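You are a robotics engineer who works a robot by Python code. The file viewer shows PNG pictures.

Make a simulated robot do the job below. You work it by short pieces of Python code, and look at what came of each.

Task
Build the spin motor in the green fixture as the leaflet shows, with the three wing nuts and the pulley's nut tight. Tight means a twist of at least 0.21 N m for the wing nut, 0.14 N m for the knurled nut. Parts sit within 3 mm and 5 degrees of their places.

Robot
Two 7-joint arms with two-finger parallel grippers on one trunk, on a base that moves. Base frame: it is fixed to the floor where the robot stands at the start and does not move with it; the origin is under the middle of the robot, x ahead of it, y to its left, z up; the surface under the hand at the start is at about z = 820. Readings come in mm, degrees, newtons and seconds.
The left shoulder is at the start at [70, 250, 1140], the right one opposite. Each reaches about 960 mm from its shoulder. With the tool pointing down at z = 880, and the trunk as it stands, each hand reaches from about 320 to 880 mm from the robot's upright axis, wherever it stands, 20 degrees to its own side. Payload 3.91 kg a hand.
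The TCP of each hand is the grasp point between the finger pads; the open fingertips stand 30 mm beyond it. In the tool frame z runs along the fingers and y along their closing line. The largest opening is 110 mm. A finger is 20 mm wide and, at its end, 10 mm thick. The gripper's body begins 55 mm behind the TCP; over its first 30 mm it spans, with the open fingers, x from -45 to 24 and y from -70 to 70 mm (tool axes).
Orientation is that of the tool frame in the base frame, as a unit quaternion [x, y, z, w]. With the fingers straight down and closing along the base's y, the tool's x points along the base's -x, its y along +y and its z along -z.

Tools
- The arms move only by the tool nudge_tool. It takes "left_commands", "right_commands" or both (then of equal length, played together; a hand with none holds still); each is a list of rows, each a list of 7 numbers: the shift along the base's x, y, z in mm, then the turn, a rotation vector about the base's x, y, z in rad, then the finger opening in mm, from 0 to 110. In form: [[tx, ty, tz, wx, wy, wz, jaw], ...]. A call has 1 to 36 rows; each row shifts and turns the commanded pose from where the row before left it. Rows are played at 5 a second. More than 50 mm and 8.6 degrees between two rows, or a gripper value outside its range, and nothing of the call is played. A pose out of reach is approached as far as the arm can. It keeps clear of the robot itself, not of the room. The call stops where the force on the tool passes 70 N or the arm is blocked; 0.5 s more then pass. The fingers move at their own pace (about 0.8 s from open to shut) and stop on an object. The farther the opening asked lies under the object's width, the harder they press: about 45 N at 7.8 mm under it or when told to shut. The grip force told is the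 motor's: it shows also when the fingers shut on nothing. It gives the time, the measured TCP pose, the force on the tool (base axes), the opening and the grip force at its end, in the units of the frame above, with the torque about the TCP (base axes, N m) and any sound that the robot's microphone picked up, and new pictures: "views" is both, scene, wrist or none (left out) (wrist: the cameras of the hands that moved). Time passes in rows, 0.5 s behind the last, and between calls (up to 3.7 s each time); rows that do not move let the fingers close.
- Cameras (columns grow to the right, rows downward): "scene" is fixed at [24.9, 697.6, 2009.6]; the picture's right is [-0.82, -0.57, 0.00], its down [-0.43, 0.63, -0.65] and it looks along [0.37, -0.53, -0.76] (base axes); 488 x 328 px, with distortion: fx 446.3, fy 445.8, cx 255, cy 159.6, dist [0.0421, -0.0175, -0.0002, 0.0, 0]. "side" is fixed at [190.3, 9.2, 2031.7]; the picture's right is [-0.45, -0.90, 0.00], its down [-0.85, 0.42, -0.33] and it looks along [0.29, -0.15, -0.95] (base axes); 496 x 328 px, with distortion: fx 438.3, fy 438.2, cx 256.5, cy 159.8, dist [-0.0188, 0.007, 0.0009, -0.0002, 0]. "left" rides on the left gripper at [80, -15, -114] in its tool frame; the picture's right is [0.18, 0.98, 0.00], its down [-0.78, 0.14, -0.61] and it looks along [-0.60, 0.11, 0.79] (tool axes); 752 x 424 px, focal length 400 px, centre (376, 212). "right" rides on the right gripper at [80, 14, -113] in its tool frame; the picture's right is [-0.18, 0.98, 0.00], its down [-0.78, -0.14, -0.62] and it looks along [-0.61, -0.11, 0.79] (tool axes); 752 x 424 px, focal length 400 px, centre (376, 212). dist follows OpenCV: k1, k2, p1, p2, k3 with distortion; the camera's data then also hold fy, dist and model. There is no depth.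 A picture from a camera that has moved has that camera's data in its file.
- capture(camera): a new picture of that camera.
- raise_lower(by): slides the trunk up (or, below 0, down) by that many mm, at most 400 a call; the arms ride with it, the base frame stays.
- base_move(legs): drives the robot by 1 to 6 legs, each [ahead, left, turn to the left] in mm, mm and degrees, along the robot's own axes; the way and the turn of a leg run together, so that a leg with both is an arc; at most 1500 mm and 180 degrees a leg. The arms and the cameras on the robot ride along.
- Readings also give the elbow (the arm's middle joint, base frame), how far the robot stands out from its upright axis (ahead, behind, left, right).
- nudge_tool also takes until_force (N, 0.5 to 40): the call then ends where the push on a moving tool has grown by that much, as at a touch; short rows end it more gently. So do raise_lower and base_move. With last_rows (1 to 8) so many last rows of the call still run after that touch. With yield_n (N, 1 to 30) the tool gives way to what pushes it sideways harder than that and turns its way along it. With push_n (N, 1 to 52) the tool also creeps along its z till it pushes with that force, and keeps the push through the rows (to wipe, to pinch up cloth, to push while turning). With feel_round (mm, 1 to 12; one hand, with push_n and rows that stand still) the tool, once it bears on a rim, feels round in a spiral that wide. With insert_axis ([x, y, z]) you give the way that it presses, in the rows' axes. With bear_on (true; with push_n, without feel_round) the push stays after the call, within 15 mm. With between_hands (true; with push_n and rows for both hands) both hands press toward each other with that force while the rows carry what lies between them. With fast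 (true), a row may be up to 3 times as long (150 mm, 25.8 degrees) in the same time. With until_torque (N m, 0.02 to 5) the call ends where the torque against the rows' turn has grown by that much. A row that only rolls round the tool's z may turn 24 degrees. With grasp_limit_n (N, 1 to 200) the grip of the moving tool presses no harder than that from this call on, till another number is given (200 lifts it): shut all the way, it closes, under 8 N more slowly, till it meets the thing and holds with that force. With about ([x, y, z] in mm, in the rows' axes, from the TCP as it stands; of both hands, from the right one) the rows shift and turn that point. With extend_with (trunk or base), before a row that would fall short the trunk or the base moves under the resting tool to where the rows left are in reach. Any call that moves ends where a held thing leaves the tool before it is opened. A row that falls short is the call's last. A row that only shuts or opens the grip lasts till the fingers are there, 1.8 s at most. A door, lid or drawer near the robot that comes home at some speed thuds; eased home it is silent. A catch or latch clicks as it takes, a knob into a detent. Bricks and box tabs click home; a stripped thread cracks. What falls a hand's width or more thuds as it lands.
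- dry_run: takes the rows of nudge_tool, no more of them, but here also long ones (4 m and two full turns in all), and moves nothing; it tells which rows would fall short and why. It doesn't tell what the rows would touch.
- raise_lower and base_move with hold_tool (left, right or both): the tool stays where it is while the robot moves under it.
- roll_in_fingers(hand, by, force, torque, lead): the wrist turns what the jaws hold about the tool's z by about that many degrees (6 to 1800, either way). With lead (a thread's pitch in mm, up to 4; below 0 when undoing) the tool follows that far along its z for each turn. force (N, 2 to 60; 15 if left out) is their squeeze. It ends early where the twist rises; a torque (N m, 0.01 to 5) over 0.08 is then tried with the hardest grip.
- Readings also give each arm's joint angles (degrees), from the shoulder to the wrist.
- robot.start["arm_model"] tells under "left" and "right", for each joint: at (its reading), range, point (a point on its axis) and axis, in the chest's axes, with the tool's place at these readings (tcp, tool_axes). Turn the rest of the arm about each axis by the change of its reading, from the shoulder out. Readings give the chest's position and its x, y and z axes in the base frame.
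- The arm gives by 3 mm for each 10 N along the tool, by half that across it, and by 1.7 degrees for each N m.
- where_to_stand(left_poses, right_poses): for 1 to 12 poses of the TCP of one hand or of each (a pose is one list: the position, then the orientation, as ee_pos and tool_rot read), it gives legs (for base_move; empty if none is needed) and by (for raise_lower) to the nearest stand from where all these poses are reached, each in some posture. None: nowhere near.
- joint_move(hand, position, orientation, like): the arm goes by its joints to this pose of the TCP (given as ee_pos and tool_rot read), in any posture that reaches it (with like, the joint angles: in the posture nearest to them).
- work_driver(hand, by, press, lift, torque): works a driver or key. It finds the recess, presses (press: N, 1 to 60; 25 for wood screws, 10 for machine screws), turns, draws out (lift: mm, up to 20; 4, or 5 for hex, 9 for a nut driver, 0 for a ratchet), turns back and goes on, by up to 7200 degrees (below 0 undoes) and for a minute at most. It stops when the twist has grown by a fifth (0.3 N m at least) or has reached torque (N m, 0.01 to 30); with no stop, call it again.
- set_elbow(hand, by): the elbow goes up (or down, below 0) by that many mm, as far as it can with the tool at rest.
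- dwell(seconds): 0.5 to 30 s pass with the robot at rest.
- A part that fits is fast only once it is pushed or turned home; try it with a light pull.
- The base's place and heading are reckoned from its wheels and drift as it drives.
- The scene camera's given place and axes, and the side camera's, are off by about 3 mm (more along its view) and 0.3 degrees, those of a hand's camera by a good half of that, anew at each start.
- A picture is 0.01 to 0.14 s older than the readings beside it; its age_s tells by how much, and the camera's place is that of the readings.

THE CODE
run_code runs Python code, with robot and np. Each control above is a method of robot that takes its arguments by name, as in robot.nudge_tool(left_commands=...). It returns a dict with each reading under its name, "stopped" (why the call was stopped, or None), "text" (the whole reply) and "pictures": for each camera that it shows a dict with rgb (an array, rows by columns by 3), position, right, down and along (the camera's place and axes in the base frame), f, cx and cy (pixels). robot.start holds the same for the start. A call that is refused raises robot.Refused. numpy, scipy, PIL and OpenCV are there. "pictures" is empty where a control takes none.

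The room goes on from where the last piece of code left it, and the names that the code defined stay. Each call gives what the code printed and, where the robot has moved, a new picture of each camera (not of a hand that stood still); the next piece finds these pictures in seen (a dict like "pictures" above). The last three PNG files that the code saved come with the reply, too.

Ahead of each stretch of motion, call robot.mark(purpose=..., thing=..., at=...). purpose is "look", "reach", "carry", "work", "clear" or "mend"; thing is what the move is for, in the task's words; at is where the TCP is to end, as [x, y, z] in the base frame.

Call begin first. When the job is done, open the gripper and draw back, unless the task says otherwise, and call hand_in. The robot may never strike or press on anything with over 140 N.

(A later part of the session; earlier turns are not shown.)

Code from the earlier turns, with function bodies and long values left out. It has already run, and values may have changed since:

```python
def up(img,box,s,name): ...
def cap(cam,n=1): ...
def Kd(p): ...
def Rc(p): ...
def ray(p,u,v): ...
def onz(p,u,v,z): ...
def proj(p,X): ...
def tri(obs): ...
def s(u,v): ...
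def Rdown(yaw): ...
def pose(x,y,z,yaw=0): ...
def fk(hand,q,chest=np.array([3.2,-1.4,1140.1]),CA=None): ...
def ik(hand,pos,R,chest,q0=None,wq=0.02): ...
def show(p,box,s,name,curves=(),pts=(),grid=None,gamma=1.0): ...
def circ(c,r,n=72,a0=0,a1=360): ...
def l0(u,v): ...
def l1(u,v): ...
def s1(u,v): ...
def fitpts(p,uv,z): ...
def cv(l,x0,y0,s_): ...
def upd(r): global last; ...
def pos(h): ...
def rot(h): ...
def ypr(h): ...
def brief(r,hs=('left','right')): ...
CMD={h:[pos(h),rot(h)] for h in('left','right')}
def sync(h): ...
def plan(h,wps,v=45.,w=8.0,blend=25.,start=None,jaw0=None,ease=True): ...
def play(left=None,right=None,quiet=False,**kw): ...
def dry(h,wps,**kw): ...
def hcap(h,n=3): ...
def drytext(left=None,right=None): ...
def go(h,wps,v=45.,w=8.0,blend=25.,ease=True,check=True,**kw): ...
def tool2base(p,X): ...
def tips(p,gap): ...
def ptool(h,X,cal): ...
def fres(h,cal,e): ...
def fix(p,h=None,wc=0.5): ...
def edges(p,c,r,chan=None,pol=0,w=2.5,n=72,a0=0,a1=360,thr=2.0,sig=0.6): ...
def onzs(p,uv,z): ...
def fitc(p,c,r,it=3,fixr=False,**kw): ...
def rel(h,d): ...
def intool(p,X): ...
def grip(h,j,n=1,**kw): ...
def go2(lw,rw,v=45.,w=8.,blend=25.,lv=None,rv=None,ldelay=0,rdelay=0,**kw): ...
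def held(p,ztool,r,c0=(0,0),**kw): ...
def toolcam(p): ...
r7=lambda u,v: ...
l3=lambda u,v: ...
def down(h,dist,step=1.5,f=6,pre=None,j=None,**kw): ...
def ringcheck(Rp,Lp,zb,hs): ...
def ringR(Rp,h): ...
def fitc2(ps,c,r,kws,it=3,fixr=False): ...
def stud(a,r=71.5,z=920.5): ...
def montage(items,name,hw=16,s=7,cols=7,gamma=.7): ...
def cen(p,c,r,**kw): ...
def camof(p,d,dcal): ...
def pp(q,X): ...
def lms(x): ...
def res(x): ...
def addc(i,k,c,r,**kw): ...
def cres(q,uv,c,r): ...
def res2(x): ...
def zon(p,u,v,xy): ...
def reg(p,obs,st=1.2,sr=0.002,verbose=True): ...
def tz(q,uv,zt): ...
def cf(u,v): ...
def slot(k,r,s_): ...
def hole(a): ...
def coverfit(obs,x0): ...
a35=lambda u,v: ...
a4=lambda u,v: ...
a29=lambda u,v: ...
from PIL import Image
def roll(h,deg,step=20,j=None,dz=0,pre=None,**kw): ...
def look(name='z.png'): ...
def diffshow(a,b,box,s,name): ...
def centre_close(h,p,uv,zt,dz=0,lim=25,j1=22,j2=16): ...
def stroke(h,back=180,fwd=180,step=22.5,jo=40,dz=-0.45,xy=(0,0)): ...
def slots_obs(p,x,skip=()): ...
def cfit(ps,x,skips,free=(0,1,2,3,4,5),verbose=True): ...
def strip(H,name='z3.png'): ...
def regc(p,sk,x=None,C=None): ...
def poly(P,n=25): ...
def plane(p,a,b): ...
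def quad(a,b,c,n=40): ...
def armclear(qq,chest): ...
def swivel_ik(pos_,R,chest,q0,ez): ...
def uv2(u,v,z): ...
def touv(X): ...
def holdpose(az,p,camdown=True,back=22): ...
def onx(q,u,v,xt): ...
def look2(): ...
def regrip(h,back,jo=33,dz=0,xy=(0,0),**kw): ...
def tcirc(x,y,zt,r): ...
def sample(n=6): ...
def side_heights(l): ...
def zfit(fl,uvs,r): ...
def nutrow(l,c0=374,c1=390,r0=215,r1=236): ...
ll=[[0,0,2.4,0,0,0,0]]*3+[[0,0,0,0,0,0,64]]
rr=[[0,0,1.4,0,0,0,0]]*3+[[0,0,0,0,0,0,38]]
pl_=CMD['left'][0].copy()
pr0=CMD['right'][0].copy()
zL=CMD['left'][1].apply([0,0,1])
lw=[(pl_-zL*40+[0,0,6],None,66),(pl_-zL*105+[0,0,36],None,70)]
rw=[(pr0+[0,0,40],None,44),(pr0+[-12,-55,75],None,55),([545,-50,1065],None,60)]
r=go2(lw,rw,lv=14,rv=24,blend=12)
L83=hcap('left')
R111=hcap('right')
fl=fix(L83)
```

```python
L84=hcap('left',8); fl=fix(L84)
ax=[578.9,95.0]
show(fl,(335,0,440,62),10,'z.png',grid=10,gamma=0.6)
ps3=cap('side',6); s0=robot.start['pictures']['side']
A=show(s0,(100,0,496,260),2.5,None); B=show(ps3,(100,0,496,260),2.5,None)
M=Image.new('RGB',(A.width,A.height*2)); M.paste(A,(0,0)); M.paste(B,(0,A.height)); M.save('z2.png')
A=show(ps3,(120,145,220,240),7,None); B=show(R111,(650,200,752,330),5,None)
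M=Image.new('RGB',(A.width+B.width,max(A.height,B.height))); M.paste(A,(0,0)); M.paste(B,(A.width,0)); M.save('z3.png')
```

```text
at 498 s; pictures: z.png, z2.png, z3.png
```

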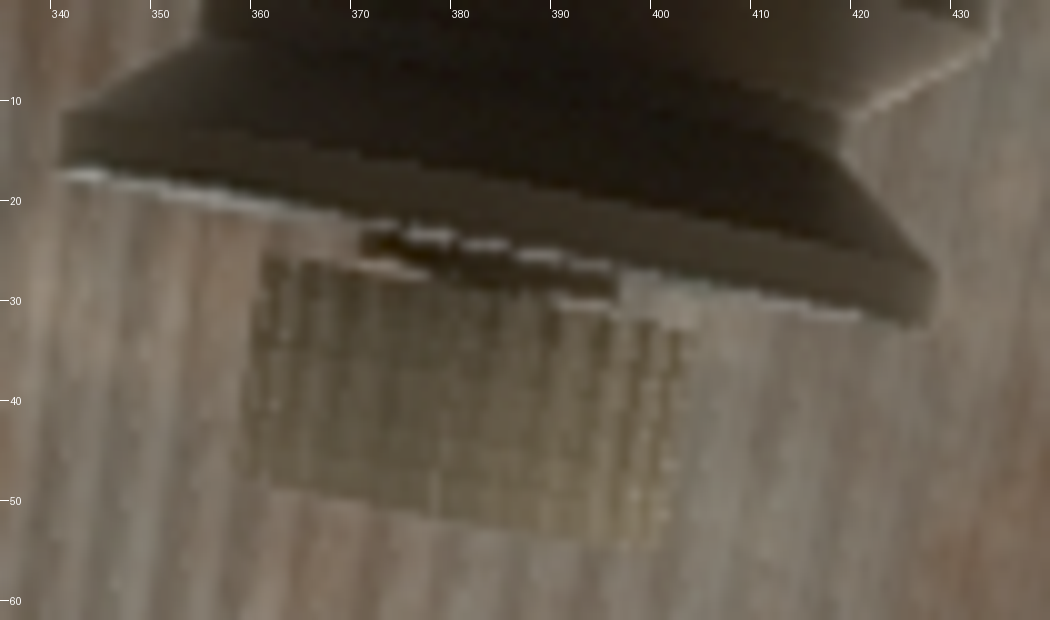

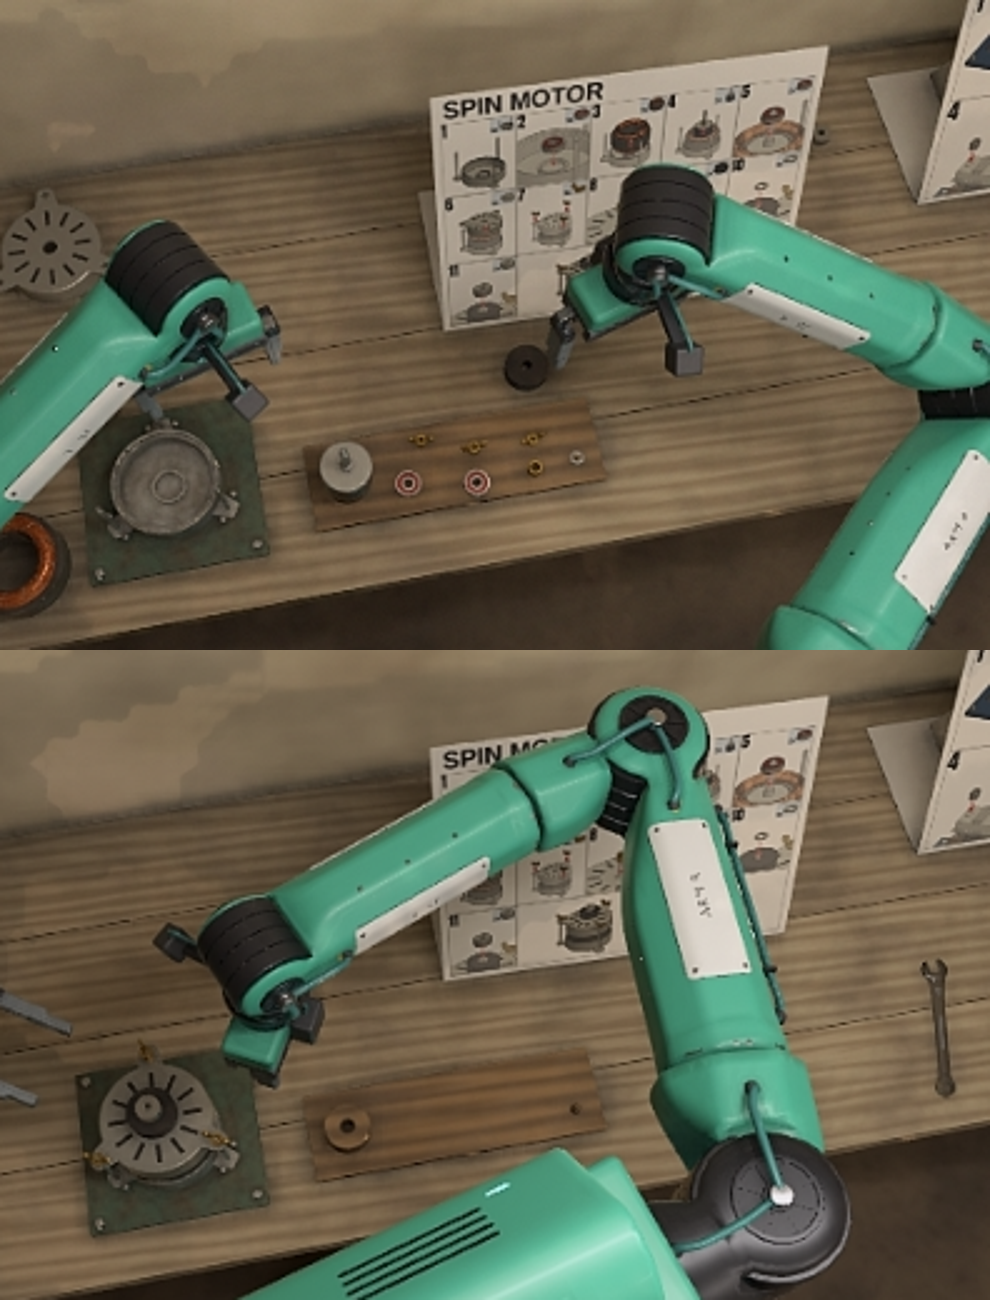

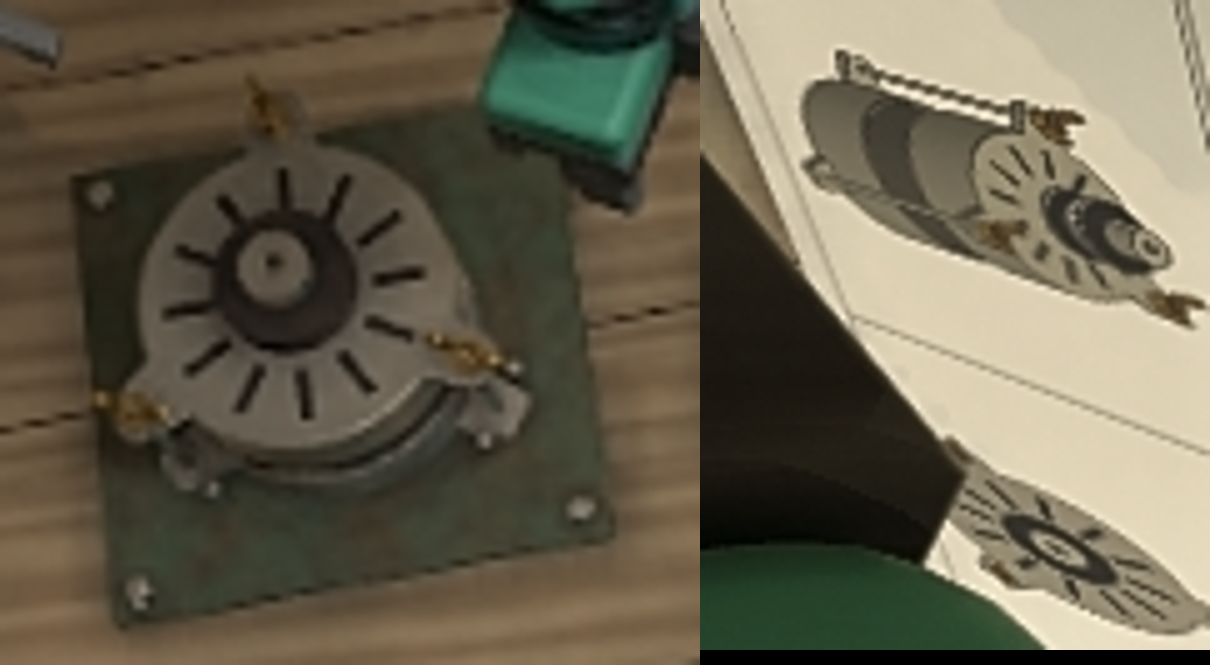

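Request:
hand_in()

```text
Handed in.
```

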